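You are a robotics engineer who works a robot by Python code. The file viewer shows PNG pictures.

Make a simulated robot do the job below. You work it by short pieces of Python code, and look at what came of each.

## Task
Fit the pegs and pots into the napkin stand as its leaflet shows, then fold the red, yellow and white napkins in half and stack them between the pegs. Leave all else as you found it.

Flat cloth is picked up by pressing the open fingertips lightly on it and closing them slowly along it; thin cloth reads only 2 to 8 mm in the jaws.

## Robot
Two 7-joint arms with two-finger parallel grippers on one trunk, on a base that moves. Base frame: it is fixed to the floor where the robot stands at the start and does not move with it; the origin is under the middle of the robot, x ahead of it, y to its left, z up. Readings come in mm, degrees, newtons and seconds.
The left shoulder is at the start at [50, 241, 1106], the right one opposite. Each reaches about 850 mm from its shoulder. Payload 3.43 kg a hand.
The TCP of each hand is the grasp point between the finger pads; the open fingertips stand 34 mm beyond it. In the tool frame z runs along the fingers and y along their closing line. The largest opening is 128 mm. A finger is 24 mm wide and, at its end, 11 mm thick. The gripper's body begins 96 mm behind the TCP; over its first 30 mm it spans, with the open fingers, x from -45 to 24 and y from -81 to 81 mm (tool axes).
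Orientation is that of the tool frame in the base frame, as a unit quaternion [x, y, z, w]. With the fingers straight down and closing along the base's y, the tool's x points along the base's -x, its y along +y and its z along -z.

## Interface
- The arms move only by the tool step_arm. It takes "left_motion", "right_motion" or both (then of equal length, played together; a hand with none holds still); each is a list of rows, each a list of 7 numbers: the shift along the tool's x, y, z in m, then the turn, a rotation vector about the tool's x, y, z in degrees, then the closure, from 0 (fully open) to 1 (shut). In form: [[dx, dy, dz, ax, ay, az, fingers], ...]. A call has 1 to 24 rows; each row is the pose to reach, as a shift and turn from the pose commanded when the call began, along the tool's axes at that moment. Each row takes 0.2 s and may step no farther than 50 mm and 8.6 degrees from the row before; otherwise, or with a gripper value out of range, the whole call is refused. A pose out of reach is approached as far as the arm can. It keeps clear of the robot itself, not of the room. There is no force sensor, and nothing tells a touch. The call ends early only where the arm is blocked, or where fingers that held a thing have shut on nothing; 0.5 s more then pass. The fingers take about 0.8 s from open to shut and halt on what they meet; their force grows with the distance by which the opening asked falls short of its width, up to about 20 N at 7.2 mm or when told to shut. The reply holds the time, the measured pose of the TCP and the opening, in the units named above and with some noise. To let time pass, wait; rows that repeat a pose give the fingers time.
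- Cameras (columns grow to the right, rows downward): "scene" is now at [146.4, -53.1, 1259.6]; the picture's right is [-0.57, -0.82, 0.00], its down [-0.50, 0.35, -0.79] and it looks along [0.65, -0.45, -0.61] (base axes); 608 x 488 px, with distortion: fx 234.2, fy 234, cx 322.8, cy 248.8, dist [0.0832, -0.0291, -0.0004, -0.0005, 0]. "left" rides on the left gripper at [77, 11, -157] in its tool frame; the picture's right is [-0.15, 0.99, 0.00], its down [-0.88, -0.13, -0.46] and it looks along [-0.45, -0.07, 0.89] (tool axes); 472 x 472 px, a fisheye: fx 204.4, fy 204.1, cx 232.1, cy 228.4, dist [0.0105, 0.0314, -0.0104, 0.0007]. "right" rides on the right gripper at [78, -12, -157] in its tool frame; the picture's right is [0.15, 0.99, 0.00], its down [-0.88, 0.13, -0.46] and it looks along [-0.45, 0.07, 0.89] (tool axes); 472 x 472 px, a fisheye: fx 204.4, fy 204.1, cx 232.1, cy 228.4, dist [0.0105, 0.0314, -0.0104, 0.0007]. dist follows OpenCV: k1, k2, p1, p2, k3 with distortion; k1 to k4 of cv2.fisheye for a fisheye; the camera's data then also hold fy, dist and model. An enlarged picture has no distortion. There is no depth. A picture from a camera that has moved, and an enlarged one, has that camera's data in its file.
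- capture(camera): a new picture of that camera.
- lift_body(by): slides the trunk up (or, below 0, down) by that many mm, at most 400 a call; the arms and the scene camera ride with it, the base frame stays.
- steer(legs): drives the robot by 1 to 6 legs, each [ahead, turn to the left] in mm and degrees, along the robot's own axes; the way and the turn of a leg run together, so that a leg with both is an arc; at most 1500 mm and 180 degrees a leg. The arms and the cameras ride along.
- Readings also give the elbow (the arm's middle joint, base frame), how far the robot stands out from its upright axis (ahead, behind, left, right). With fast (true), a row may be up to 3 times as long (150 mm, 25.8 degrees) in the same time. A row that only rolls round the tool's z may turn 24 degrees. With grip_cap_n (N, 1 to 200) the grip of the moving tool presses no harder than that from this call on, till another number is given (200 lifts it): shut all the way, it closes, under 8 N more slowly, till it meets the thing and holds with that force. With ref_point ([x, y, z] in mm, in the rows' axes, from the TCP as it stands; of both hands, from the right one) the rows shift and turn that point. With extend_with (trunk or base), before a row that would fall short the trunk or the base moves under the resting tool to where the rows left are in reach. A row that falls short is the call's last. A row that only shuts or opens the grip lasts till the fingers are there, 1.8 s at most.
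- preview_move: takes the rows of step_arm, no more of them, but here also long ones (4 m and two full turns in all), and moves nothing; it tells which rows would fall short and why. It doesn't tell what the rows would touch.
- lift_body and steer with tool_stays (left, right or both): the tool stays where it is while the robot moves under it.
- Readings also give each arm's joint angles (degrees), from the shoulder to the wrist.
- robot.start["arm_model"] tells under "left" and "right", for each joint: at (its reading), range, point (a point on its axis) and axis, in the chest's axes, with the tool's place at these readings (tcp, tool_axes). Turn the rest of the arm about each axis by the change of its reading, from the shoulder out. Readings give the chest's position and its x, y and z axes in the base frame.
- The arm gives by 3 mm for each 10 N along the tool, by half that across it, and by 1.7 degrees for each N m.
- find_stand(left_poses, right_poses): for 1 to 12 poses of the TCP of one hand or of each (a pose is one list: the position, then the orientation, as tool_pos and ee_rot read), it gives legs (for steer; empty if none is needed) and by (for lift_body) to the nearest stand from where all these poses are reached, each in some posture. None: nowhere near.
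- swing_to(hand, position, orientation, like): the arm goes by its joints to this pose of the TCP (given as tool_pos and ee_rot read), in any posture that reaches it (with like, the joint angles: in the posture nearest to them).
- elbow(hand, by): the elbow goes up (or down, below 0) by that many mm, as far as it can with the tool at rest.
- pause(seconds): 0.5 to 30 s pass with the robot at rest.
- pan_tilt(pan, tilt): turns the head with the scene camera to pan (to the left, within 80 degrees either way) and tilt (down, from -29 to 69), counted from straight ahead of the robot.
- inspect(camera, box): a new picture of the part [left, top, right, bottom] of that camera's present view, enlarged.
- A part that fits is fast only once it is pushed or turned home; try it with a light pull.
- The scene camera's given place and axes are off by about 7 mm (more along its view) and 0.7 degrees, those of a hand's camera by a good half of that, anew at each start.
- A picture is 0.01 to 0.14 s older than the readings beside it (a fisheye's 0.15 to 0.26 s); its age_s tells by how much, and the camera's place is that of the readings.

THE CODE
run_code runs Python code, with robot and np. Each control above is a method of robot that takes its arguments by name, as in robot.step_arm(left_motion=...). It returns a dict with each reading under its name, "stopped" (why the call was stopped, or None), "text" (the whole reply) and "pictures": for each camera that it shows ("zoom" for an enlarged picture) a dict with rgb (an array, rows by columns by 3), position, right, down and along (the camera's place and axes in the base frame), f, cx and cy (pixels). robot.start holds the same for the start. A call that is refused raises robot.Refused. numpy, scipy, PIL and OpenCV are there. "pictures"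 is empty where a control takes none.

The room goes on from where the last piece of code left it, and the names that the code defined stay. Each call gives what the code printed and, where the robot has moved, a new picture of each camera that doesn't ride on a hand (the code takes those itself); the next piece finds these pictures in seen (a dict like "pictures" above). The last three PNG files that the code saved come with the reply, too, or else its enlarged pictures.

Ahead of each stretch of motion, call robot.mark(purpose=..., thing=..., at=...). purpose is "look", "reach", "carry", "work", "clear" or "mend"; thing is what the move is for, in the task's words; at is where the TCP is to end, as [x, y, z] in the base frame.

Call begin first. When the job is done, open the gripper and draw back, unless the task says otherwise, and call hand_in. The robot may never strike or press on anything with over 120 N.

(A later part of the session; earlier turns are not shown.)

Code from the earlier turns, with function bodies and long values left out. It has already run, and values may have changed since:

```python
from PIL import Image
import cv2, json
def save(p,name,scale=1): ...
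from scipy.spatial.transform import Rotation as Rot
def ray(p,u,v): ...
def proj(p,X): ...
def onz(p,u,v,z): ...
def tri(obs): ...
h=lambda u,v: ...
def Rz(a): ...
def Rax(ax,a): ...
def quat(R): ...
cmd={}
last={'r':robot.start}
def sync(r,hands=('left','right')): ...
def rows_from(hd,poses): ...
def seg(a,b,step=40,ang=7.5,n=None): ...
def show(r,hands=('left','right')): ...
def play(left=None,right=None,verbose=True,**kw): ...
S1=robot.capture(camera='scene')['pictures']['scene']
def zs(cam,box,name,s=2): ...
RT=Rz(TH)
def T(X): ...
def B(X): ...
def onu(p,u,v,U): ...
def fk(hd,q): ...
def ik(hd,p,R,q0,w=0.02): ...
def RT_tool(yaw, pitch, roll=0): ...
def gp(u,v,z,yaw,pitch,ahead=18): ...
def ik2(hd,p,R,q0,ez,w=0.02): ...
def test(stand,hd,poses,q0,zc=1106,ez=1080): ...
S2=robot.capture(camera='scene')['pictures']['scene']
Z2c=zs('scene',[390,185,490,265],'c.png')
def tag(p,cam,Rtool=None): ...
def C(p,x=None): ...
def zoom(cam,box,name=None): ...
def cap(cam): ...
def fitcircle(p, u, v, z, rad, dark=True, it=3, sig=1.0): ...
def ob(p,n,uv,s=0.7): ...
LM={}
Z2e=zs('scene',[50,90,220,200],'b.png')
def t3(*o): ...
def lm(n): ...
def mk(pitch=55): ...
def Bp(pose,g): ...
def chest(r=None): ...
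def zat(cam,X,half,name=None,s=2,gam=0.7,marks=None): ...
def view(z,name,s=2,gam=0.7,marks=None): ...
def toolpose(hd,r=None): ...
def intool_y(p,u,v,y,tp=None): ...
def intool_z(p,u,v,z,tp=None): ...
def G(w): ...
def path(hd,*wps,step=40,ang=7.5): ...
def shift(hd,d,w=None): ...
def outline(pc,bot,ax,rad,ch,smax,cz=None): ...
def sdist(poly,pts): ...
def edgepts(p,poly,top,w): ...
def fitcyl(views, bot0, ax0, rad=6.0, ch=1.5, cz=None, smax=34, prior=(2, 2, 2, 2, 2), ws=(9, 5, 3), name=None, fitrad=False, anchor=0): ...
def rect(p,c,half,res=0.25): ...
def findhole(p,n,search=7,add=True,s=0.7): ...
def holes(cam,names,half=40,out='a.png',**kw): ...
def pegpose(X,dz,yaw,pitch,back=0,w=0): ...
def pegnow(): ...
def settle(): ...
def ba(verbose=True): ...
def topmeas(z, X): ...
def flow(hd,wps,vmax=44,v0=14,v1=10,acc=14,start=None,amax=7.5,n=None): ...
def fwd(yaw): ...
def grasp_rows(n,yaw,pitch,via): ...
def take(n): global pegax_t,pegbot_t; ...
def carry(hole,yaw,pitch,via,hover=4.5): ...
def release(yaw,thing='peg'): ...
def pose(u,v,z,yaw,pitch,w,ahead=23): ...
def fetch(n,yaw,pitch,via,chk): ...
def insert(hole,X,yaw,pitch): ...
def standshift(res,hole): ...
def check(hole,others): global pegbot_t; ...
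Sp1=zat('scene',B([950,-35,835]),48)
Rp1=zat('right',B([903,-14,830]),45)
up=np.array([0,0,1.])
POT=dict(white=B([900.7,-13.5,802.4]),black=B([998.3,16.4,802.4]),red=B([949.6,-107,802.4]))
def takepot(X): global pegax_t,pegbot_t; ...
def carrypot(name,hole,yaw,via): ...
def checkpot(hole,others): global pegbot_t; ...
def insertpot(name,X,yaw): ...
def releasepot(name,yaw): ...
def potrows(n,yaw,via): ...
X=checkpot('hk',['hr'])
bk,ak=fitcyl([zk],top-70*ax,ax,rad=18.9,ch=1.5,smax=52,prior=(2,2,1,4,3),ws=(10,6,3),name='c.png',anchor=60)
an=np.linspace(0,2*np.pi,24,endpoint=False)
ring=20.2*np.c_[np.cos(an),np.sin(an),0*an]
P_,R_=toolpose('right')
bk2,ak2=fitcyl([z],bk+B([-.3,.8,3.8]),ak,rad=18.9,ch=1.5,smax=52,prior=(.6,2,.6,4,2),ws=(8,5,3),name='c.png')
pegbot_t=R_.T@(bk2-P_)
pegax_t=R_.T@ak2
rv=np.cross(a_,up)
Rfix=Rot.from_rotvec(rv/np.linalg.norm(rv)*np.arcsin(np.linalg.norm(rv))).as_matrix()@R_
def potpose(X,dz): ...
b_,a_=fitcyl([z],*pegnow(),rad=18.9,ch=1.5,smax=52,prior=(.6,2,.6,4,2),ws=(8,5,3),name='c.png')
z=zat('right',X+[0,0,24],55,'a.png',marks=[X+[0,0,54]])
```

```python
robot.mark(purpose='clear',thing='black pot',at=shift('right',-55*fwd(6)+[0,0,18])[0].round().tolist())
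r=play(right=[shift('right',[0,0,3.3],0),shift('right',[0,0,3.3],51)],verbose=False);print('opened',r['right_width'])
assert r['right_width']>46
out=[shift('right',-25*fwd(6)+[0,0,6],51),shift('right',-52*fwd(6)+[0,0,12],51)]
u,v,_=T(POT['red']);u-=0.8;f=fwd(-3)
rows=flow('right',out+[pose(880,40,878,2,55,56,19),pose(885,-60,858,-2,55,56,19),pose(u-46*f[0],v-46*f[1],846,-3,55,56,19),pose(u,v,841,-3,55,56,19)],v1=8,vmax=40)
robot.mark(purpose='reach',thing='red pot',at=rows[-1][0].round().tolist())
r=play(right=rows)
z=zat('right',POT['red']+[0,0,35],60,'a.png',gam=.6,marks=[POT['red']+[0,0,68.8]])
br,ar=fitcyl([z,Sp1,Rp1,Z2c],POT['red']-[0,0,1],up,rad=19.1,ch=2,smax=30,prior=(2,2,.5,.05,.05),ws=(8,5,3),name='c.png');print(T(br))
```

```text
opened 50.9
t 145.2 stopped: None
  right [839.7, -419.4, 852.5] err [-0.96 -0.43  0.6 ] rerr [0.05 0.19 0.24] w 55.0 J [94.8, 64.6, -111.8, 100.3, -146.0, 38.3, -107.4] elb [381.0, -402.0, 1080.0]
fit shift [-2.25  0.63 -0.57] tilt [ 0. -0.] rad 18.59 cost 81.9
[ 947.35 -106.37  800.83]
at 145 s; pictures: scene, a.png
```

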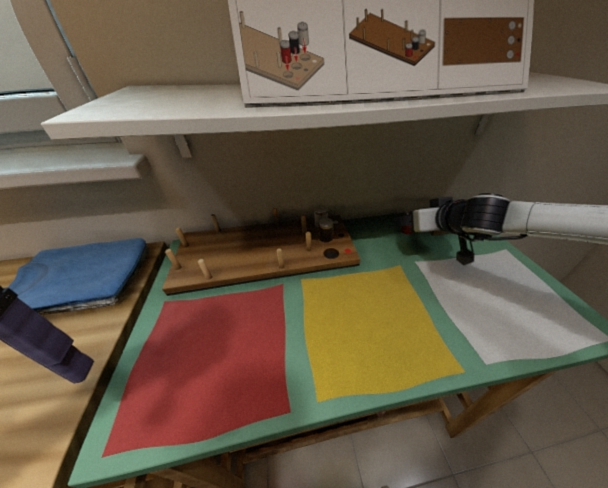

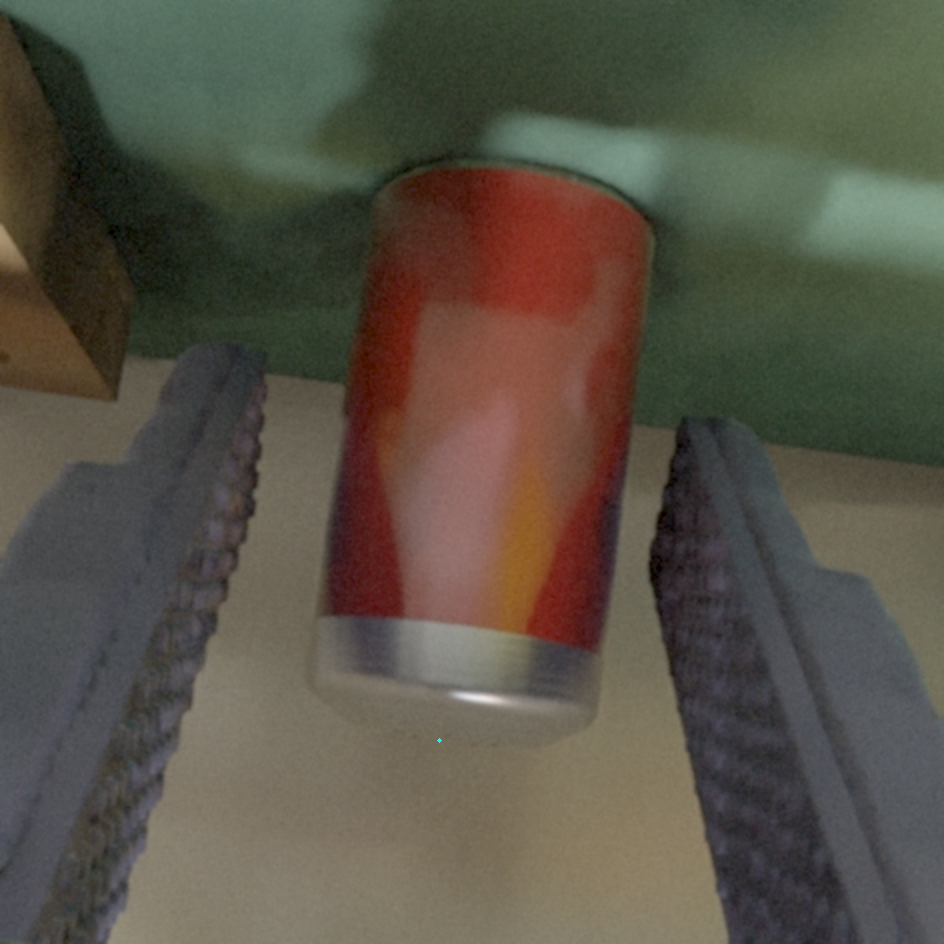

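```python
takepot(B([947.9,-106.5,0]));pegbot_t=pegbot_t-1.2*pegax_t;keep=pegbot_t.copy()
rows=flow('right',[shift('right',[0,0,18]),pegpose(B([930,-70,850]),0,0,55),pegpose(B([890,40,856]),0,5,55),pegpose(LM['hr']+B([-3,-22,0]),28,7,55),pegpose(LM['hr'],18,8,55)],v0=8,v1=8,vmax=30,acc=8)
robot.mark(purpose='carry',thing='red pot',at=pegpose(LM['hr'],5,8,55)[0].round().tolist())
r=play(right=rows);assert not r['stopped']
settle()
z=zat('right',pegnow()[0]+[0,0,22],62,'a.png',marks=list(LM['hr']+B([-.4,0,-.2])+ring)+[pegnow()[0]+70*pegnow()[1]])
b_,a_=fitcyl([z],*pegnow(),rad=18.9,ch=1.5,smax=24,prior=(.6,2,2,4,.5),ws=(8,5,3),name='c.png');print(T(b_-LM['hr']),T(a_))
```

```text
width 37.2 None
in hand [32.19  0.65 41.1 ]
t 149.1 stopped: None
  right [856.0, -166.0, 894.4] err [ 0.18 -0.11  0.25] rerr [ 0.04  0.01 -0.02] w 37.2 J [97.1, 42.5, -106.9, 120.4, -148.8, 65.8, -90.7] elb [493.0, -361.0, 1098.0]
fit shift [-0.06  0.03  1.08] tilt [0.12 0.14] rad 18.98 cost 10.8
[-0.35 -0.24 18.68] [ 0. -0.  1.]
at 150 s; pictures: scene, a.png, c.png
```

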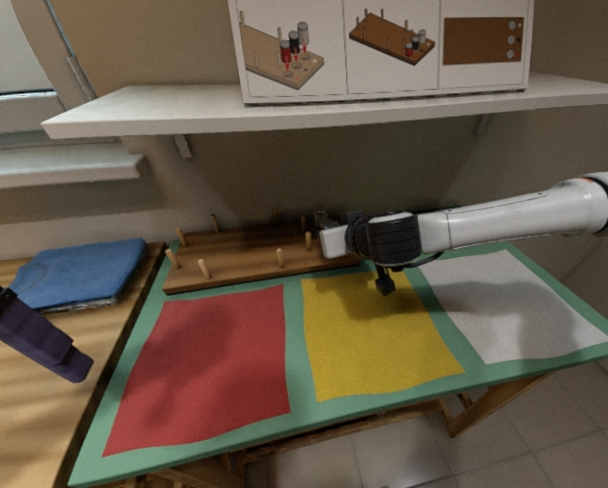

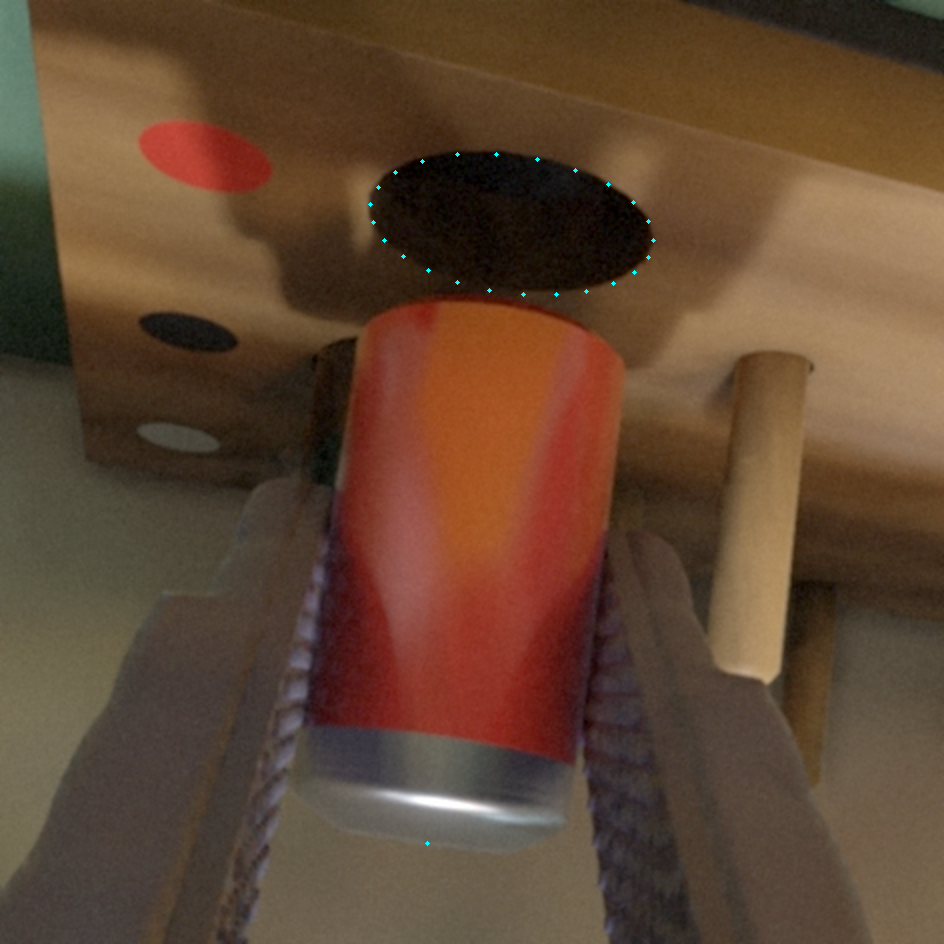

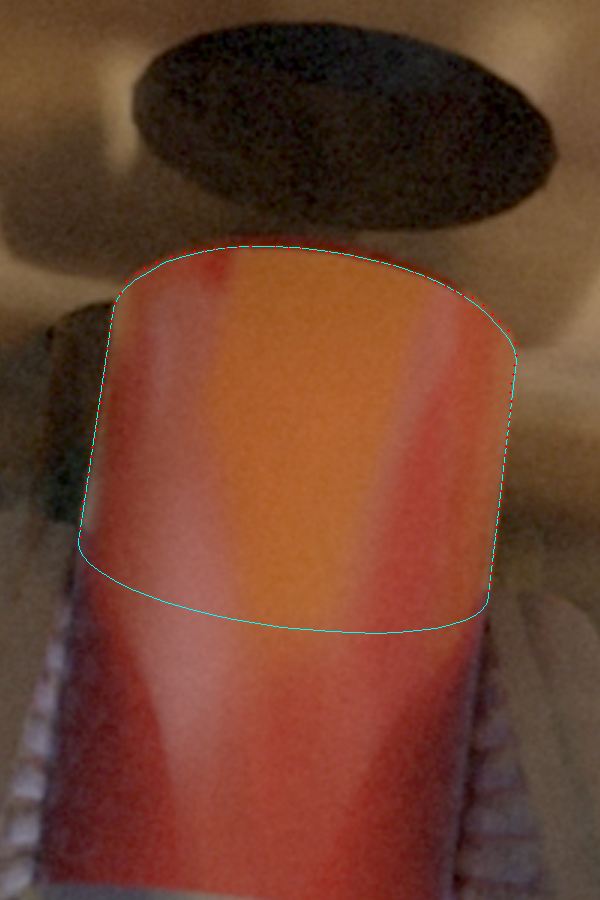

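```python
X=LM['hr']+B([-.5,-.1,-.3])
robot.mark(purpose='work',thing='red pot',at=pegpose(X,-16,8,55)[0].round().tolist())
r=play(right=[pegpose(X,dz,8,55) for dz in (9,2.5,-1.5,-6,-12,-16.5,-19.5)])
print('pot-hole',T(pegnow()[0]-X))
z=zat('right',X+[0,0,24],55,'a.png',marks=[X+[0,0,54]])
```

```text
t 151.1 stopped: None
  right [855.5, -165.9, 860.1] err [ 0.19 -0.08  3.75] rerr [-0.19 -0.22 -0.12] w 37.2 J [92.3, 41.8, -108.6, 119.1, -155.5, 65.0, -87.7] elb [497.0, -359.0, 1078.0]
pot-hole [  0.45  -0.13 -15.68]
at 151 s; pictures: scene, a.png
```

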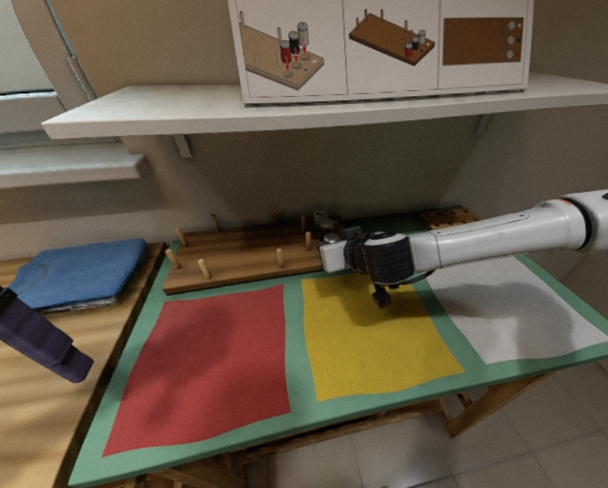

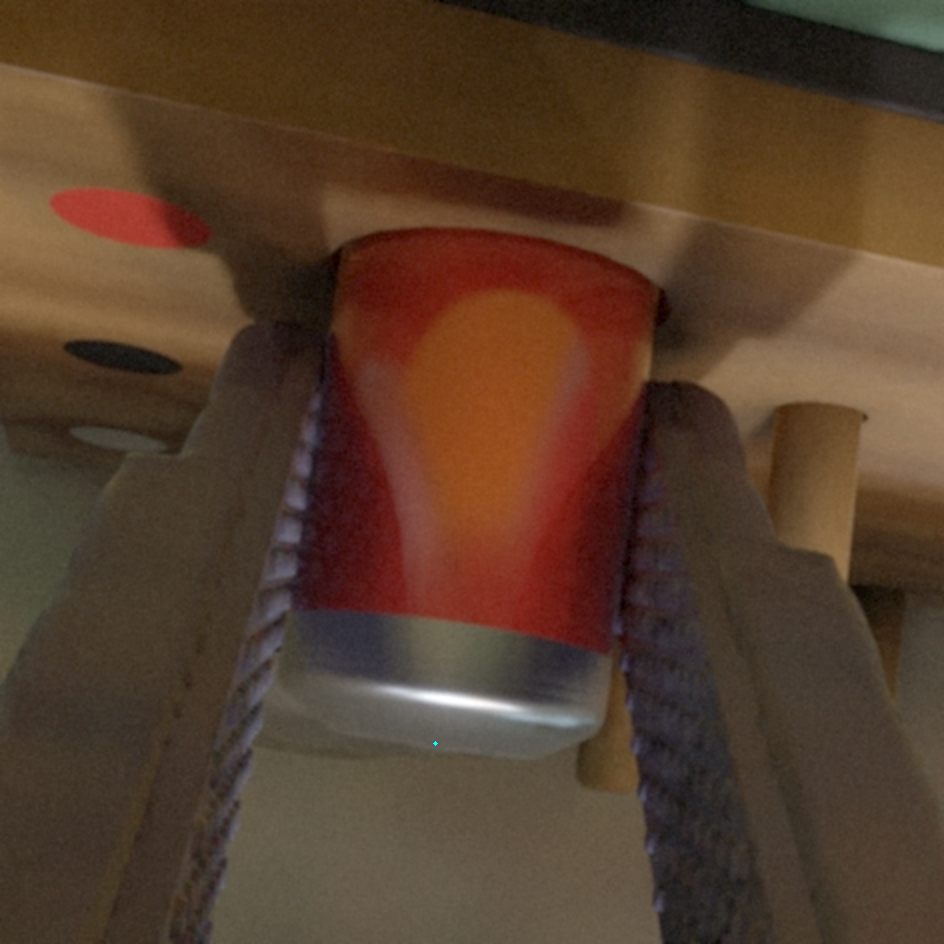

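```python
def Rn(side,pitch,tilt=0,yaw=0):
    # closing along the table's depth; side=+1: camera towards +v, -1: towards -v
    x=np.array([0,side,0.]);z=np.array([0,0,-1.]);R=np.stack([x,np.cross(z,x),z],1)
    return Rz(yaw)@Rax([0,1,0],-pitch)@Rax([1,0,0],tilt)@R
def tipT(u,v,z,side,pitch,tilt=0,yaw=0):
    R=Rn(side,pitch,tilt,yaw);return (np.array([u,v,z])-34*R[:,2],R)
def seq(hd,side,v0,v1,q0,stand=(295,265,0),zc=1075,ez=1090):
    keys=[(701,v0,802,0),(701,v0,900,5),(770,(v0+v1)/2,965,42),(840,v1,990,72),(930,v1,980,75),(1010,v1,925,62),(955,v1,875,47),(905,v1,832,30)]
    u,v,hdg=stand;Rb=Rz(hdg);o=np.array([u,v,zc]);q=np.array(q0,float)
    print(hd,side)
    for k in keys:
        p,R=tipT(k[0],k[1],k[2],side,k[3])
        q,e=ik2(hd,Rb.T@(p-o),Rb.T@R,q,ez-zc)
        pts=fk(hd,q)[2]@Rb.T+o
        print('  ',k,'err %.1f'%e,q.round(),'elb',pts[3].round(),'wr',pts[5].round())
seq('left',1,490,446,[100,60,-80,110,-80,100,-160])
seq('left',1,490,446,[100,60,-80,110,-80,100,150])
seq('left',-1,490,446,[100,60,-80,110,-80,100,-20])
seq('right',-1,285,240,[90,10,-90,90,-85,90,-160])
seq('right',-1,285,240,[90,10,-90,90,-85,90,160])
seq('right',1,285,240,[90,10,-90,90,-85,90,0])
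```

```text
left 1
   (701, 490, 802, 0) err 96.4 [ 131.   30. -145.  134.  -97.   49. -170.] elb [ 561.  653. 1243.] wr [ 612.  441. 1036.]
   (701, 490, 900, 5) err 106.9 [  88.   42.  -67.  133.  -87.  113. -170.] elb [ 586.  702. 1073.] wr [ 596.  416. 1165.]
   (770, 468.0, 965, 42) err 16.7 [ 159.   36. -145.  139. -107.   50. -170.] elb [ 454.  680. 1308.] wr [ 581.  456. 1153.]
   (840, 446, 990, 72) err 0.0 [ 108.   52. -109.  140. -160.   83. -170.] elb [ 544.  738. 1133.] wr [ 583.  446. 1073.]
   (930, 446, 980, 75) err 3.1 [ 132.   29. -145.  122. -162.   63. -140.] elb [ 562.  645. 1248.] wr [ 670.  444. 1052.]
   (1010, 446, 925, 62) err 0.1 [ 114.   32. -127.   98. -145.   48. -170.] elb [ 597.  658. 1174.] wr [ 772.  446. 1052.]
   (955, 446, 875, 47) err 0.7 [ 127.   23. -145.  102. -123.   37. -170.] elb [ 586.  619. 1235.] wr [ 757.  446. 1058.]
   (905, 446, 832, 30) err 45.5 [ 126.   22. -145.  107. -114.   40. -170.] elb [ 591.  613. 1232.] wr [ 730.  432. 1037.]
left 1
   (701, 490, 802, 0) err 0.0 [ 95.  54. -96. 116. -88.  87. 152.] elb [ 543.  745. 1090.] wr [ 701.  490. 1072.]
   (701, 490, 900, 5) err 0.0 [ 93.  54. -75. 119. -84. 102. 155.] elb [ 542.  746. 1090.] wr [ 677.  490. 1169.]
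   (770, 468.0, 965, 42) err 0.0 [  93.   56.  -71.  137. -115.   95.  165.] elb [ 533.  753. 1090.] wr [ 589.  468. 1166.]
   (840, 446, 990, 72) err 6.6 [  77.   53.  -75.  140. -162.   89.  170.] elb [ 543.  742. 1035.] wr [ 585.  448. 1081.]
   (930, 446, 980, 75) err 20.5 [  84.   49.  -84.  121. -162.   73.  170.] elb [ 561.  728. 1054.] wr [ 675.  450. 1072.]
   (1010, 446, 925, 62) err 0.0 [  93.   40.  -98.   98. -150.   59.  170.] elb [ 597.  688. 1085.] wr [ 772.  446. 1052.]
   (955, 446, 875, 47) err 0.0 [  94.   41.  -98.  101. -133.   64.  163.] elb [ 592.  695. 1090.] wr [ 757.  446. 1059.]
   (905, 446, 832, 30) err 0.0 [  94.   40.  -97.   98. -114.   70.  154.] elb [ 595.  689. 1090.] wr [ 770.  446. 1066.]
left -1
   (701, 490, 802, 0) err 0.0 [ 95.  54. -96. 116. -88.  87. -28.] elb [ 543.  745. 1090.] wr [ 701.  490. 1072.]
   (701, 490, 900, 5) err 0.0 [ 93.  54. -75. 119. -84. 102. -25.] elb [ 541.  746. 1090.] wr [ 677.  490. 1169.]
   (770, 468.0, 965, 42) err 0.0 [  93.   56.  -71.  137. -115.   95.  -15.] elb [ 533.  753. 1090.] wr [ 589.  468. 1166.]
   (840, 446, 990, 72) err 0.0 [  95.   54.  -95.  140. -162.   86.    2.] elb [ 545.  744. 1090.] wr [ 583.  446. 1073.]
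   (930, 446, 980, 75) err 3.1 [ 132.   29. -145.  122. -162.   63.   40.] elb [ 562.  645. 1248.] wr [ 670.  444. 1053.]
   (1010, 446, 925, 62) err 0.0 [  95.   39. -100.   98. -149.   58.   -9.] elb [ 597.  687. 1091.] wr [ 772.  446. 1052.]
   (955, 446, 875, 47) err 0.0 [  94.   41.  -98.  101. -133.   64.  -17.] elb [ 591.  695. 1090.] wr [ 758.  446. 1059.]
   (905, 446, 832, 30) err 0.0 [  94.   40.  -97.   98. -114.   70.  -26.] elb [ 595.  690. 1090.] wr [ 770.  446. 1066.]
right -1
   (701, 285, 802, 0) err 48.3 [  97.   10.  -98.  104.  -90.   82. -170.] elb [ 652.   -9. 1110.] wr [ 652.  289. 1068.]
   (701, 285, 900, 5) err 40.7 [  95.    9.  -78.  104.  -90.  102. -170.] elb [ 653.   -6. 1106.] wr [ 639.  289. 1165.]
   (770, 262.5, 965, 42) err 0.1 [ 106.   14.  -87.  117. -114.   98. -170.] elb [ 637.  -34. 1163.] wr [ 589.  262. 1166.]
   (840, 240, 990, 72) err 0.0 [  95.   18.  -95.  124. -158.  103. -170.] elb [ 645.  -53. 1100.] wr [ 583.  240. 1073.]
   (930, 240, 980, 75) err 0.0 [  97.   18. -102.  108. -162.   86. -169.] elb [ 644.  -54. 1108.] wr [ 669.  240. 1050.]
   (1010, 240, 925, 62) err 0.1 [ 107.   10. -117.   84. -139.   60. -170.] elb [ 643.  -11. 1155.] wr [ 772.  240. 1052.]
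   (955, 240, 875, 47) err 0.2 [ 118.    4. -131.   88. -113.   49. -170.] elb [ 624.   18. 1211.] wr [ 757.  240. 1059.]
   (905, 240, 832, 30) err 33.5 [ 127.   -5. -145.   93.  -91.   34. -170.] elb [ 600.   63. 1249.] wr [ 738.  235. 1045.]
right -1
   (701, 285, 802, 0) err 0.1 [ 113.    5. -116.   95.  -68.   66.  170.] elb [ 635.   15. 1186.] wr [ 701.  285. 1072.]
   (701, 285, 900, 5) err 0.2 [ 125.    7. -111.   97.  -61.   72.  170.] elb [ 604.    4. 1246.] wr [ 678.  285. 1169.]
   (770, 262.5, 965, 42) err 23.8 [ 168.  -16. -142.  112.  -48.   27.  170.] elb [ 422.  122. 1360.] wr [ 614.  265. 1178.]
   (840, 240, 990, 72) err 137.2 [ 168.  -19. -145.  102.  -57.   30.  170.] elb [ 421.  136. 1354.] wr [ 639.  283. 1208.]
   (930, 240, 980, 75) err 140.7 [ 143.   -7. -145.   84.  -83.   35.  170.] elb [ 543.   75. 1309.] wr [ 753.  250. 1184.]
   (1010, 240, 925, 62) err 0.0 [  86.   15.  -88.   84. -155.   72.  170.] elb [ 649.  -35. 1052.] wr [ 772.  240. 1052.]
   (955, 240, 875, 47) err 0.0 [  90.   16.  -93.   88. -136.   75.  170.] elb [ 649.  -40. 1074.] wr [ 758.  240. 1059.]
   (905, 240, 832, 30) err 0.0 [  93.   15.  -96.   85. -115.   76.  165.] elb [ 650.  -35. 1090.] wr [ 770.  240. 1066.]
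right 1
   (701, 285, 802, 0) err 0.0 [ 93.  10. -94.  95. -87.  86.  -5.] elb [ 653.  -11. 1090.] wr [ 701.  285. 1072.]
   (701, 285, 900, 5) err 0.0 [ 92.   9. -75.  97. -91. 105.  -2.] elb [ 654.   -4. 1090.] wr [ 678.  285. 1169.]
   (770, 262.5, 965, 42) err 0.0 [  92.   12.  -74.  117. -124.  111.    3.] elb [ 652.  -22. 1090.] wr [ 589.  262. 1166.]
   (840, 240, 990, 72) err 0.0 [  93.   18.  -93.  124. -159.  104.    8.] elb [ 645.  -54. 1090.] wr [ 583.  240. 1073.]
   (930, 240, 980, 75) err 0.0 [  97.   18. -102.  108. -162.   86.   11.] elb [ 644.  -54. 1108.] wr [ 669.  240. 1050.]
   (1010, 240, 925, 62) err 0.0 [  93.   14.  -99.   84. -149.   69.   -3.] elb [ 650.  -32. 1090.] wr [ 772.  240. 1052.]
   (955, 240, 875, 47) err 0.0 [  93.   15.  -97.   88. -133.   73.   -8.] elb [ 649.  -39. 1090.] wr [ 758.  240. 1059.]
   (905, 240, 832, 30) err 0.0 [  93.   15.  -96.   85. -115.   76.  -15.] elb [ 650.  -35. 1090.] wr [ 770.  240. 1066.]
at 151 s; pictures: none, as the robot has not moved
```

```python
def topview(p,z,u0,u1,v0,v1,res=1.0):
    U,V=np.meshgrid(np.arange(u1,u0,-res),np.arange(v1,v0,-res),indexing='ij')
    Pw=np.stack([U,V,0*U+z],-1).reshape(-1,3)@RT.T
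    uv=proj(C(p),Pw).astype(np.float32).reshape(*U.shape,2)
    return cv2.remap(p['rgb'],uv[...,0],uv[...,1],cv2.INTER_CUBIC)
def gridded(im,u1,v1,res,step=50,gam=.75):
    im=(255*(im/255.)**gam).astype(np.uint8).copy();H,W=im.shape[:2]
    for u in range(0,1200,step):
        y=int(round((u1-u)/res))
        if 0<=y<H: im[y,::4]=255;cv2.putText(im,str(u),(2,y-2),0,.4,(255,255,255),1)
    for v in range(-600,800,step):
        x=int(round((v1-v)/res))
        if 0<=x<W: im[::4,x]=255;cv2.putText(im,str(v),(x+2,H-4),0,.4,(255,255,255),1)
    return im
tag(S2,'scene')
Image.fromarray(gridded(topview(S2,802.5,520,880,-370,570,0.7),880,570,.7)).save('a.png')
Zr=zoom('scene',[95,275,305,465]);Image.fromarray(gridded(topview(Zr,802.5,540,860,230,550,0.35),860,550,.35)).save('b.png')
print('sill',t3((S1,430,423),(Z2e,692,830)))
zc_=zat('scene',cmd['right'][0]+cmd['right'][1]@np.array([50,-12,-150]),45,'c.png',marks=[cmd['right'][0]+cmd['right'][1]@np.array(q) for q in [(78,-12,-157),(100,-12,-165),(110,-12,-165),(0,81,-96),(0,81,-150),(0,0,-236)]])
```

```text
sill (array([ 961.2 ,  498.84, 1018.26]), [0.2, 0.2])
at 151 s; pictures: a.png, b.png, c.png
```

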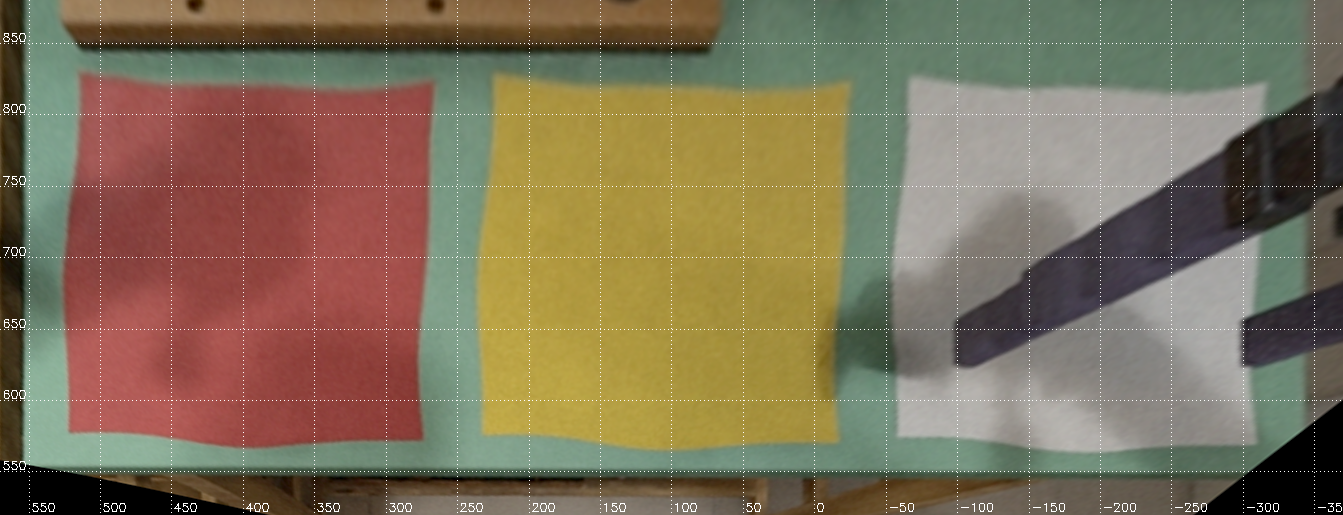

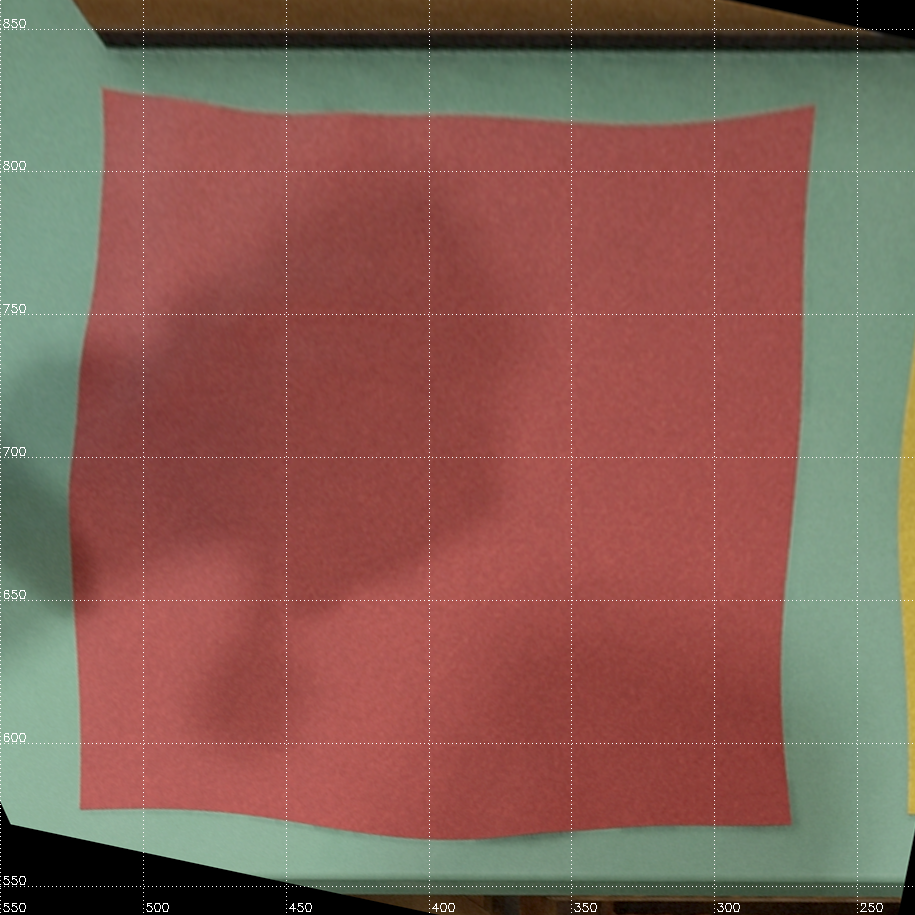

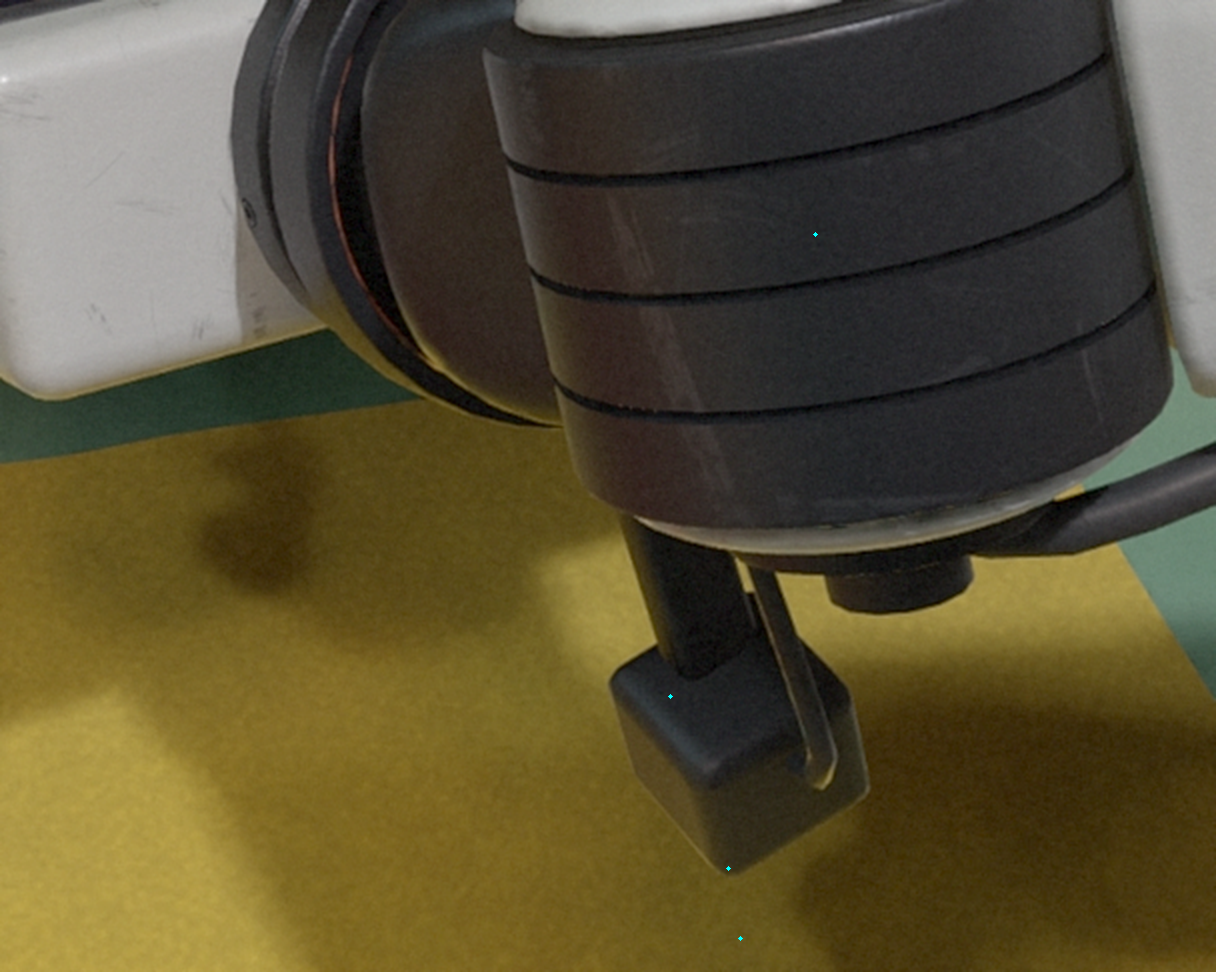

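```python
def nap(u,v,z,pitch,w,yaw=0,s=108,tilt=7,dz=(0,0),du=(0,0)):
    out=[]
    for k,sg in enumerate((1,-1)):
        c=np.array([u+du[k],v,z+dz[k]])+Rz(yaw)@np.array([0,sg*s,0.])
        out.append(Bp(tipT(*c,-sg,pitch,-sg*tilt,yaw),G(w)))
    return out
def both(L): return [a[0] for a in L],[a[1] for a in L]
def prev2(L,preL=None,preR=None):
    l,r_=both(L)
    if preL: l=preL+l;r_=preR+r_
    t=robot.preview_move(left_motion=rows_from('left',l),right_motion=rows_from('right',r_))['text'];print(t);return t
NR=(698.7,398.3,-1.7);VS=342.8
plan=[nap(NR[0],NR[1],850,0,54,NR[2]),nap(NR[0],NR[1],802,0,54,NR[2]),nap(705,398,900,5,0,-1.7),nap(770,370,965,42,0),nap(840,VS,990,70,0),nap(930,VS,980,72,0),nap(1010,VS,930,62,0),nap(955,VS,875,50,0),nap(905,VS,834,38,0),nap(840,VS,900,38,20)]
t=prev2(plan,[tuple(cmd['left'])]*2,[shift('right',-55*fwd(8)+[0,0,25]),Bp((gp(760,200,880,-30,30,34)),0)])
```

```text
every row is in reach
at 151 s; pictures: scene
```

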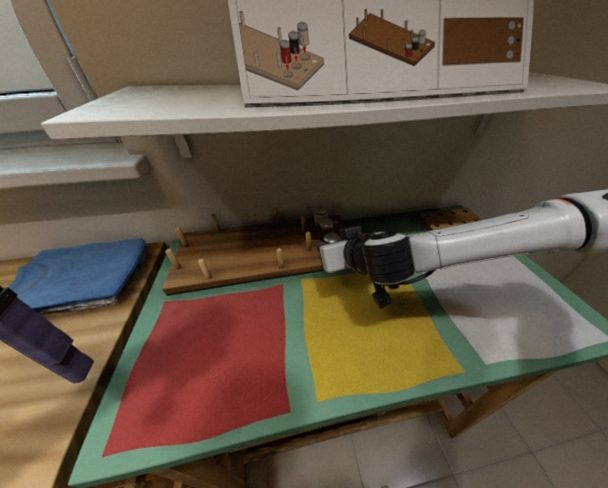

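```python
robot.mark(purpose='clear',thing='red pot',at=shift('right',-55*fwd(8)+[0,0,22])[0].round().tolist())
r=play(right=[shift('right',[0,0,3.7],0),shift('right',[0,0,3.7],47)],verbose=False);print('opened',r['right_width']);assert r['right_width']>43
a1_=nap(NR[0],NR[1],845,0,54,NR[2]);a2_=nap(NR[0],NR[1],812,0,54,NR[2])
rr=flow('right',[shift('right',-25*fwd(8)+[0,0,8],47),shift('right',-58*fwd(8)+[0,0,24],47),Bp(gp(755,205,872,-35,28,34),G(54)),a1_[1],a2_[1]],v1=10)
ll=flow('left',[a1_[0],a2_[0]],v1=10,n=len(rr));print(len(rr))
robot.mark(purpose='reach',thing='red napkin',at=a2_[1][0].round().tolist())
r=play(left=ll,right=rr);settle()
La=cap('left');Rr=cap('right');view(La,'a.png');view(Rr,'b.png')
```

```text
opened 47.0
20
t 156.7 stopped: None
  left [833.8, 239.7, 845.0] err [-0.45  0.19 -0.75] rerr [ 0.28  0.25 -0.05] w 53.0 J [88.4, 61.3, -87.2, 115.3, -85.7, 86.4, -37.8] elb [743.0, 548.0, 1071.0]
  right [751.4, 31.2, 845.6] err [ 0.07  0.09 -0.15] rerr [-0.16 -0.03 -0.1 ] w 52.1 J [91.2, 15.6, -90.4, 100.9, -88.7, 82.8, -2.9] elb [597.0, -259.0, 1081.0]
at 157 s; pictures: scene, a.png, b.png
```

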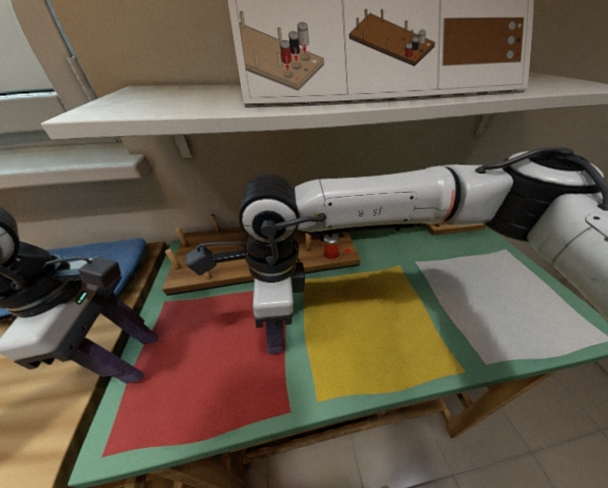

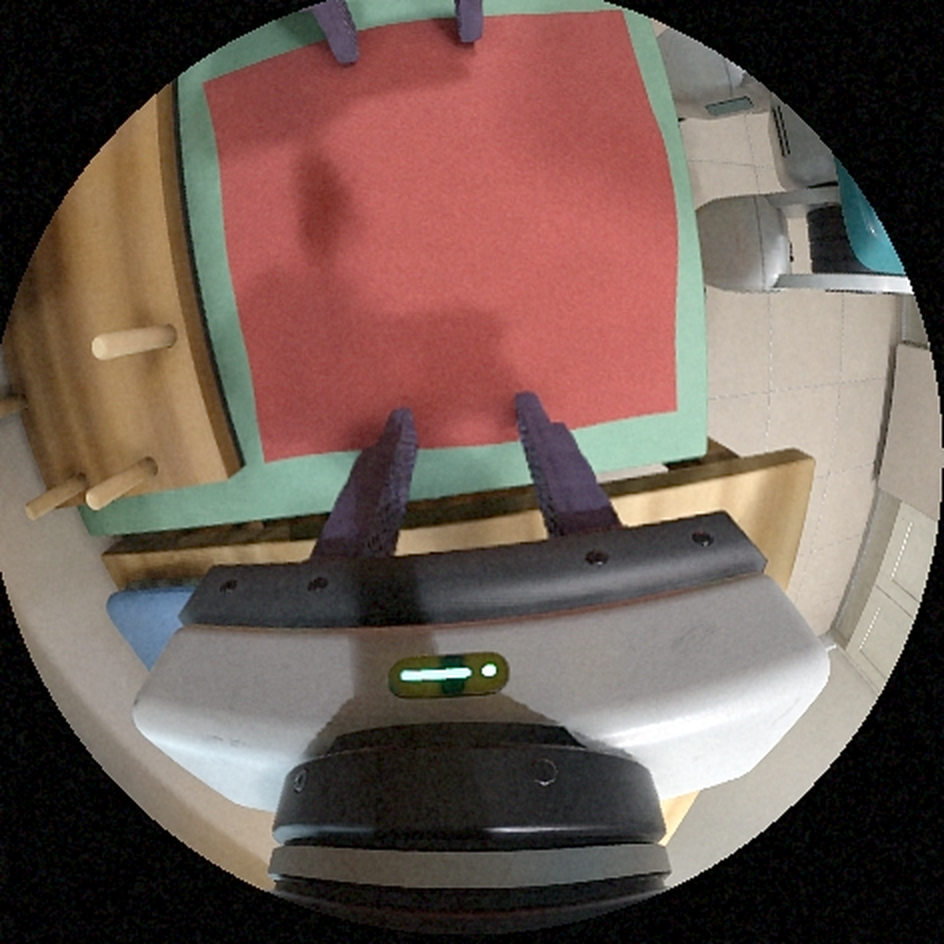

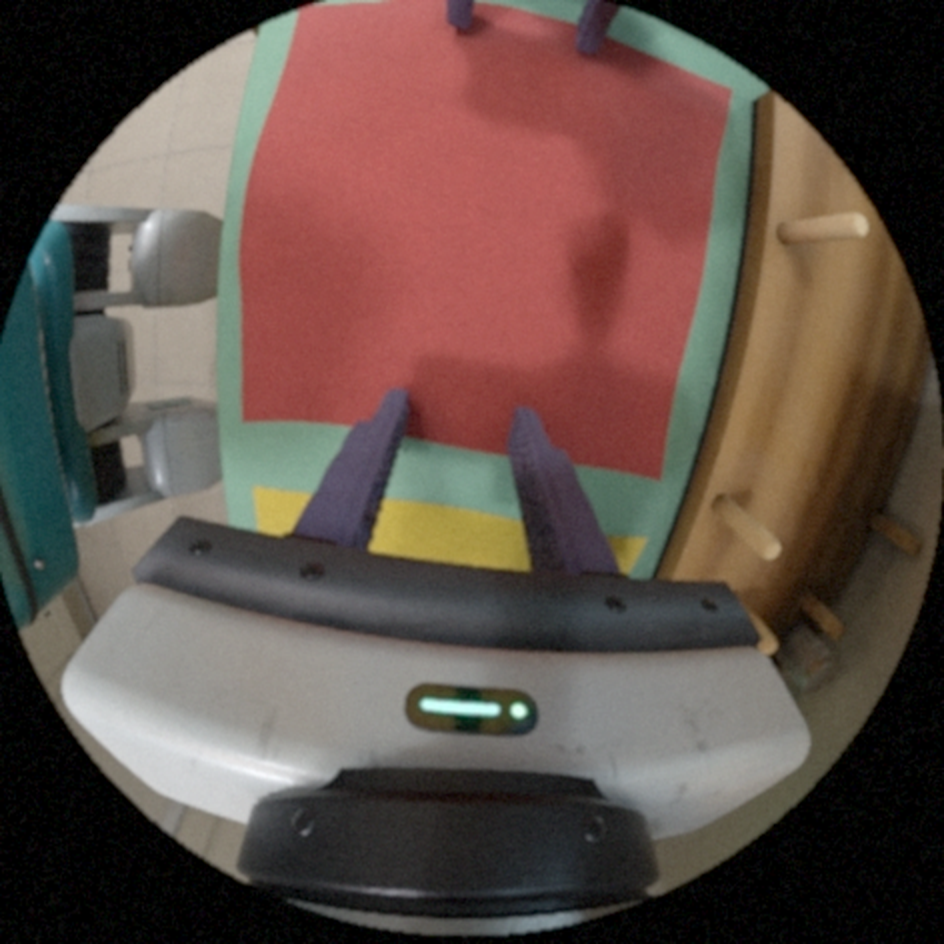

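```python
for n,q in dict(FR=(243,421),BR=(661,477),BL=(730,90),FL=(298,8)).items(): print('R',n,T(onz(C(Rr),*h(*q),802.5)))
for n,q in dict(FR=(622,12),BR=(204,84),BL=(264,462),FL=(677,410)).items(): print('L',n,T(onz(C(La),*h(*q),802.5)))
print(intool_z(C(La),*h(411,410),34),intool_z(C(La),*h(517,396),34))
print(tri([(C(La),*h(264,462)),(C(Rr),*h(730,90))]),tri([(C(La),*h(204,84)),(C(Rr),*h(661,477))]))
def tips(r=None):
    out=[]
    for hd in('left','right'):
        P_,R_=toolpose(hd,r);out.append(T(P_+34*R_[:,2]))
    return out
print(tips())
```

```text
R FR [571.27 274.86 802.5 ]
R BR [821.97 268.96 802.5 ]
R BL [827.27 514.93 802.5 ]
R FL [575.5  522.39 802.5 ]
L FR [574.18 284.77 802.5 ]
L BR [815.74 275.48 802.5 ]
L BL [824.5  513.57 802.5 ]
L FL [580.72 521.84 802.5 ]
[  8.39 -25.74  34.  ] [ 8.38 28.04 34.  ]
(array([950.73, 200.2 , 803.94]), [1.1, 1.1]) (array([865.77, -31.51, 793.69]), [2.8, 2.8])
[array([701.15, 506.25, 811.44]), array([695.65, 290.49, 811.95])]
at 157 s; pictures: none, as the robot has not moved
```

```python
def play2(L,**kw):
    l,r_=both(L);r=play(left=l,right=r_,verbose=False,**kw)
    t=tips();e=[T(np.array(r[hd+'_tool_pos'])-cmd[hd][0]) for hd in('left','right')]
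    print('t',r['time'],r['stopped'],'tips',t[0],t[1],'err',e[0],e[1],'w',r['left_width'],r['right_width'])
    return r
S_=103
robot.mark(purpose='reach',thing='red napkin',at=nap(699.2,398.5,802,0,54,-1.6,S_)[1][0].round().tolist())
r=play2([nap(699.2,398.5,806,0,54,-1.6,S_),nap(699.2,398.5,801.5,0,54,-1.6,S_)])
r=settle();print(tips())
zl=zat('left',cmd['left'][0]-[0,0,34],50,'a.png');zr=zat('right',cmd['right'][0]-[0,0,34],50,'b.png')
```

```text
t 157.9 None tips [701.73 501.59 803.13] [696.75 295.36 803.35] err [-0.27 -0.04  1.65] [ 0.27 -0.12  1.85] w 52.8 52.1
[array([701.73, 501.59, 803.03]), array([696.75, 295.36, 803.35])]
at 158 s; pictures: scene, a.png, b.png
```

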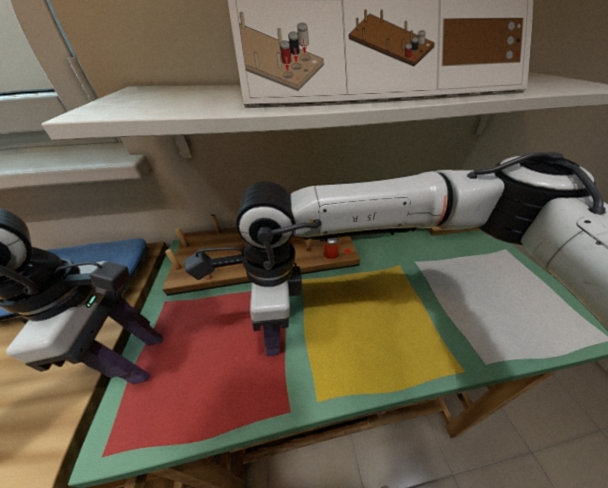

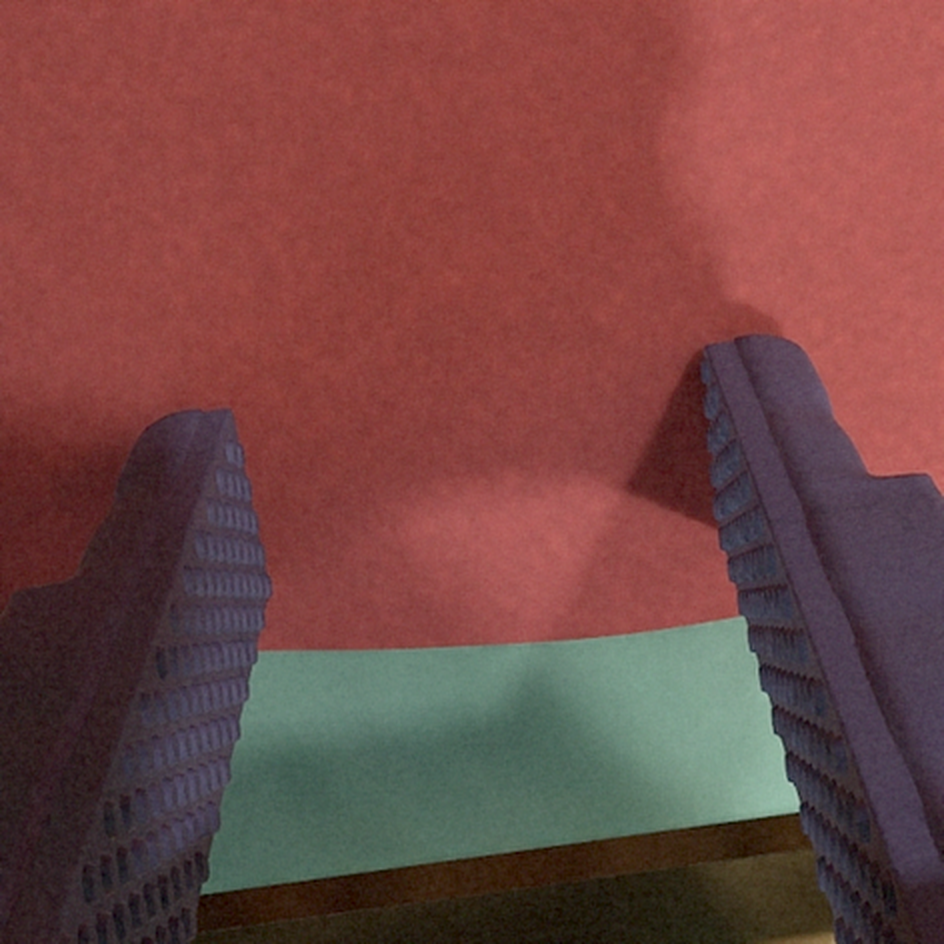

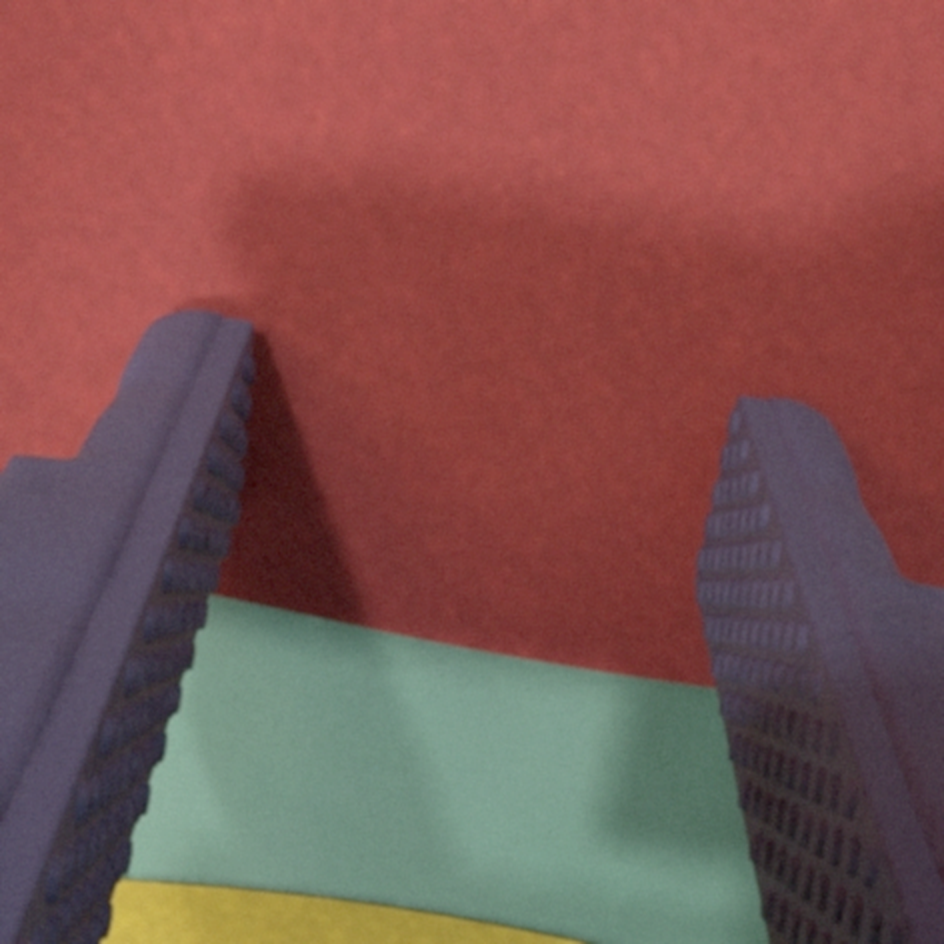

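```python
robot.mark(purpose='work',thing='red napkin',at=cmd['right'][0].round().tolist())
r=play2([nap(699.2,398.5,801.5,0,w,-1.6,S_) for w in (47,41,35,29,23,17,11,0)])
r=settle();print(tips(),r['left_width'],r['right_width'])
La=cap('left');view(La,'a.png')
zl=zat('left',cmd['left'][0]-[0,0,25],55,'b.png');zr=zat('right',cmd['right'][0]-[0,0,25],55,'c.png')
```

```text
t 166.6 None tips [700.55 500.88 803.27] [697.19 295.71 803.47] err [-1.4  -0.45  1.75] [0.74 0.05 1.95] w 1.9 2.4
[array([700.55, 500.88, 803.27]), array([697.19, 295.71, 803.47])] 1.9 2.4
at 167 s; pictures: scene, a.png, b.png, c.png
```

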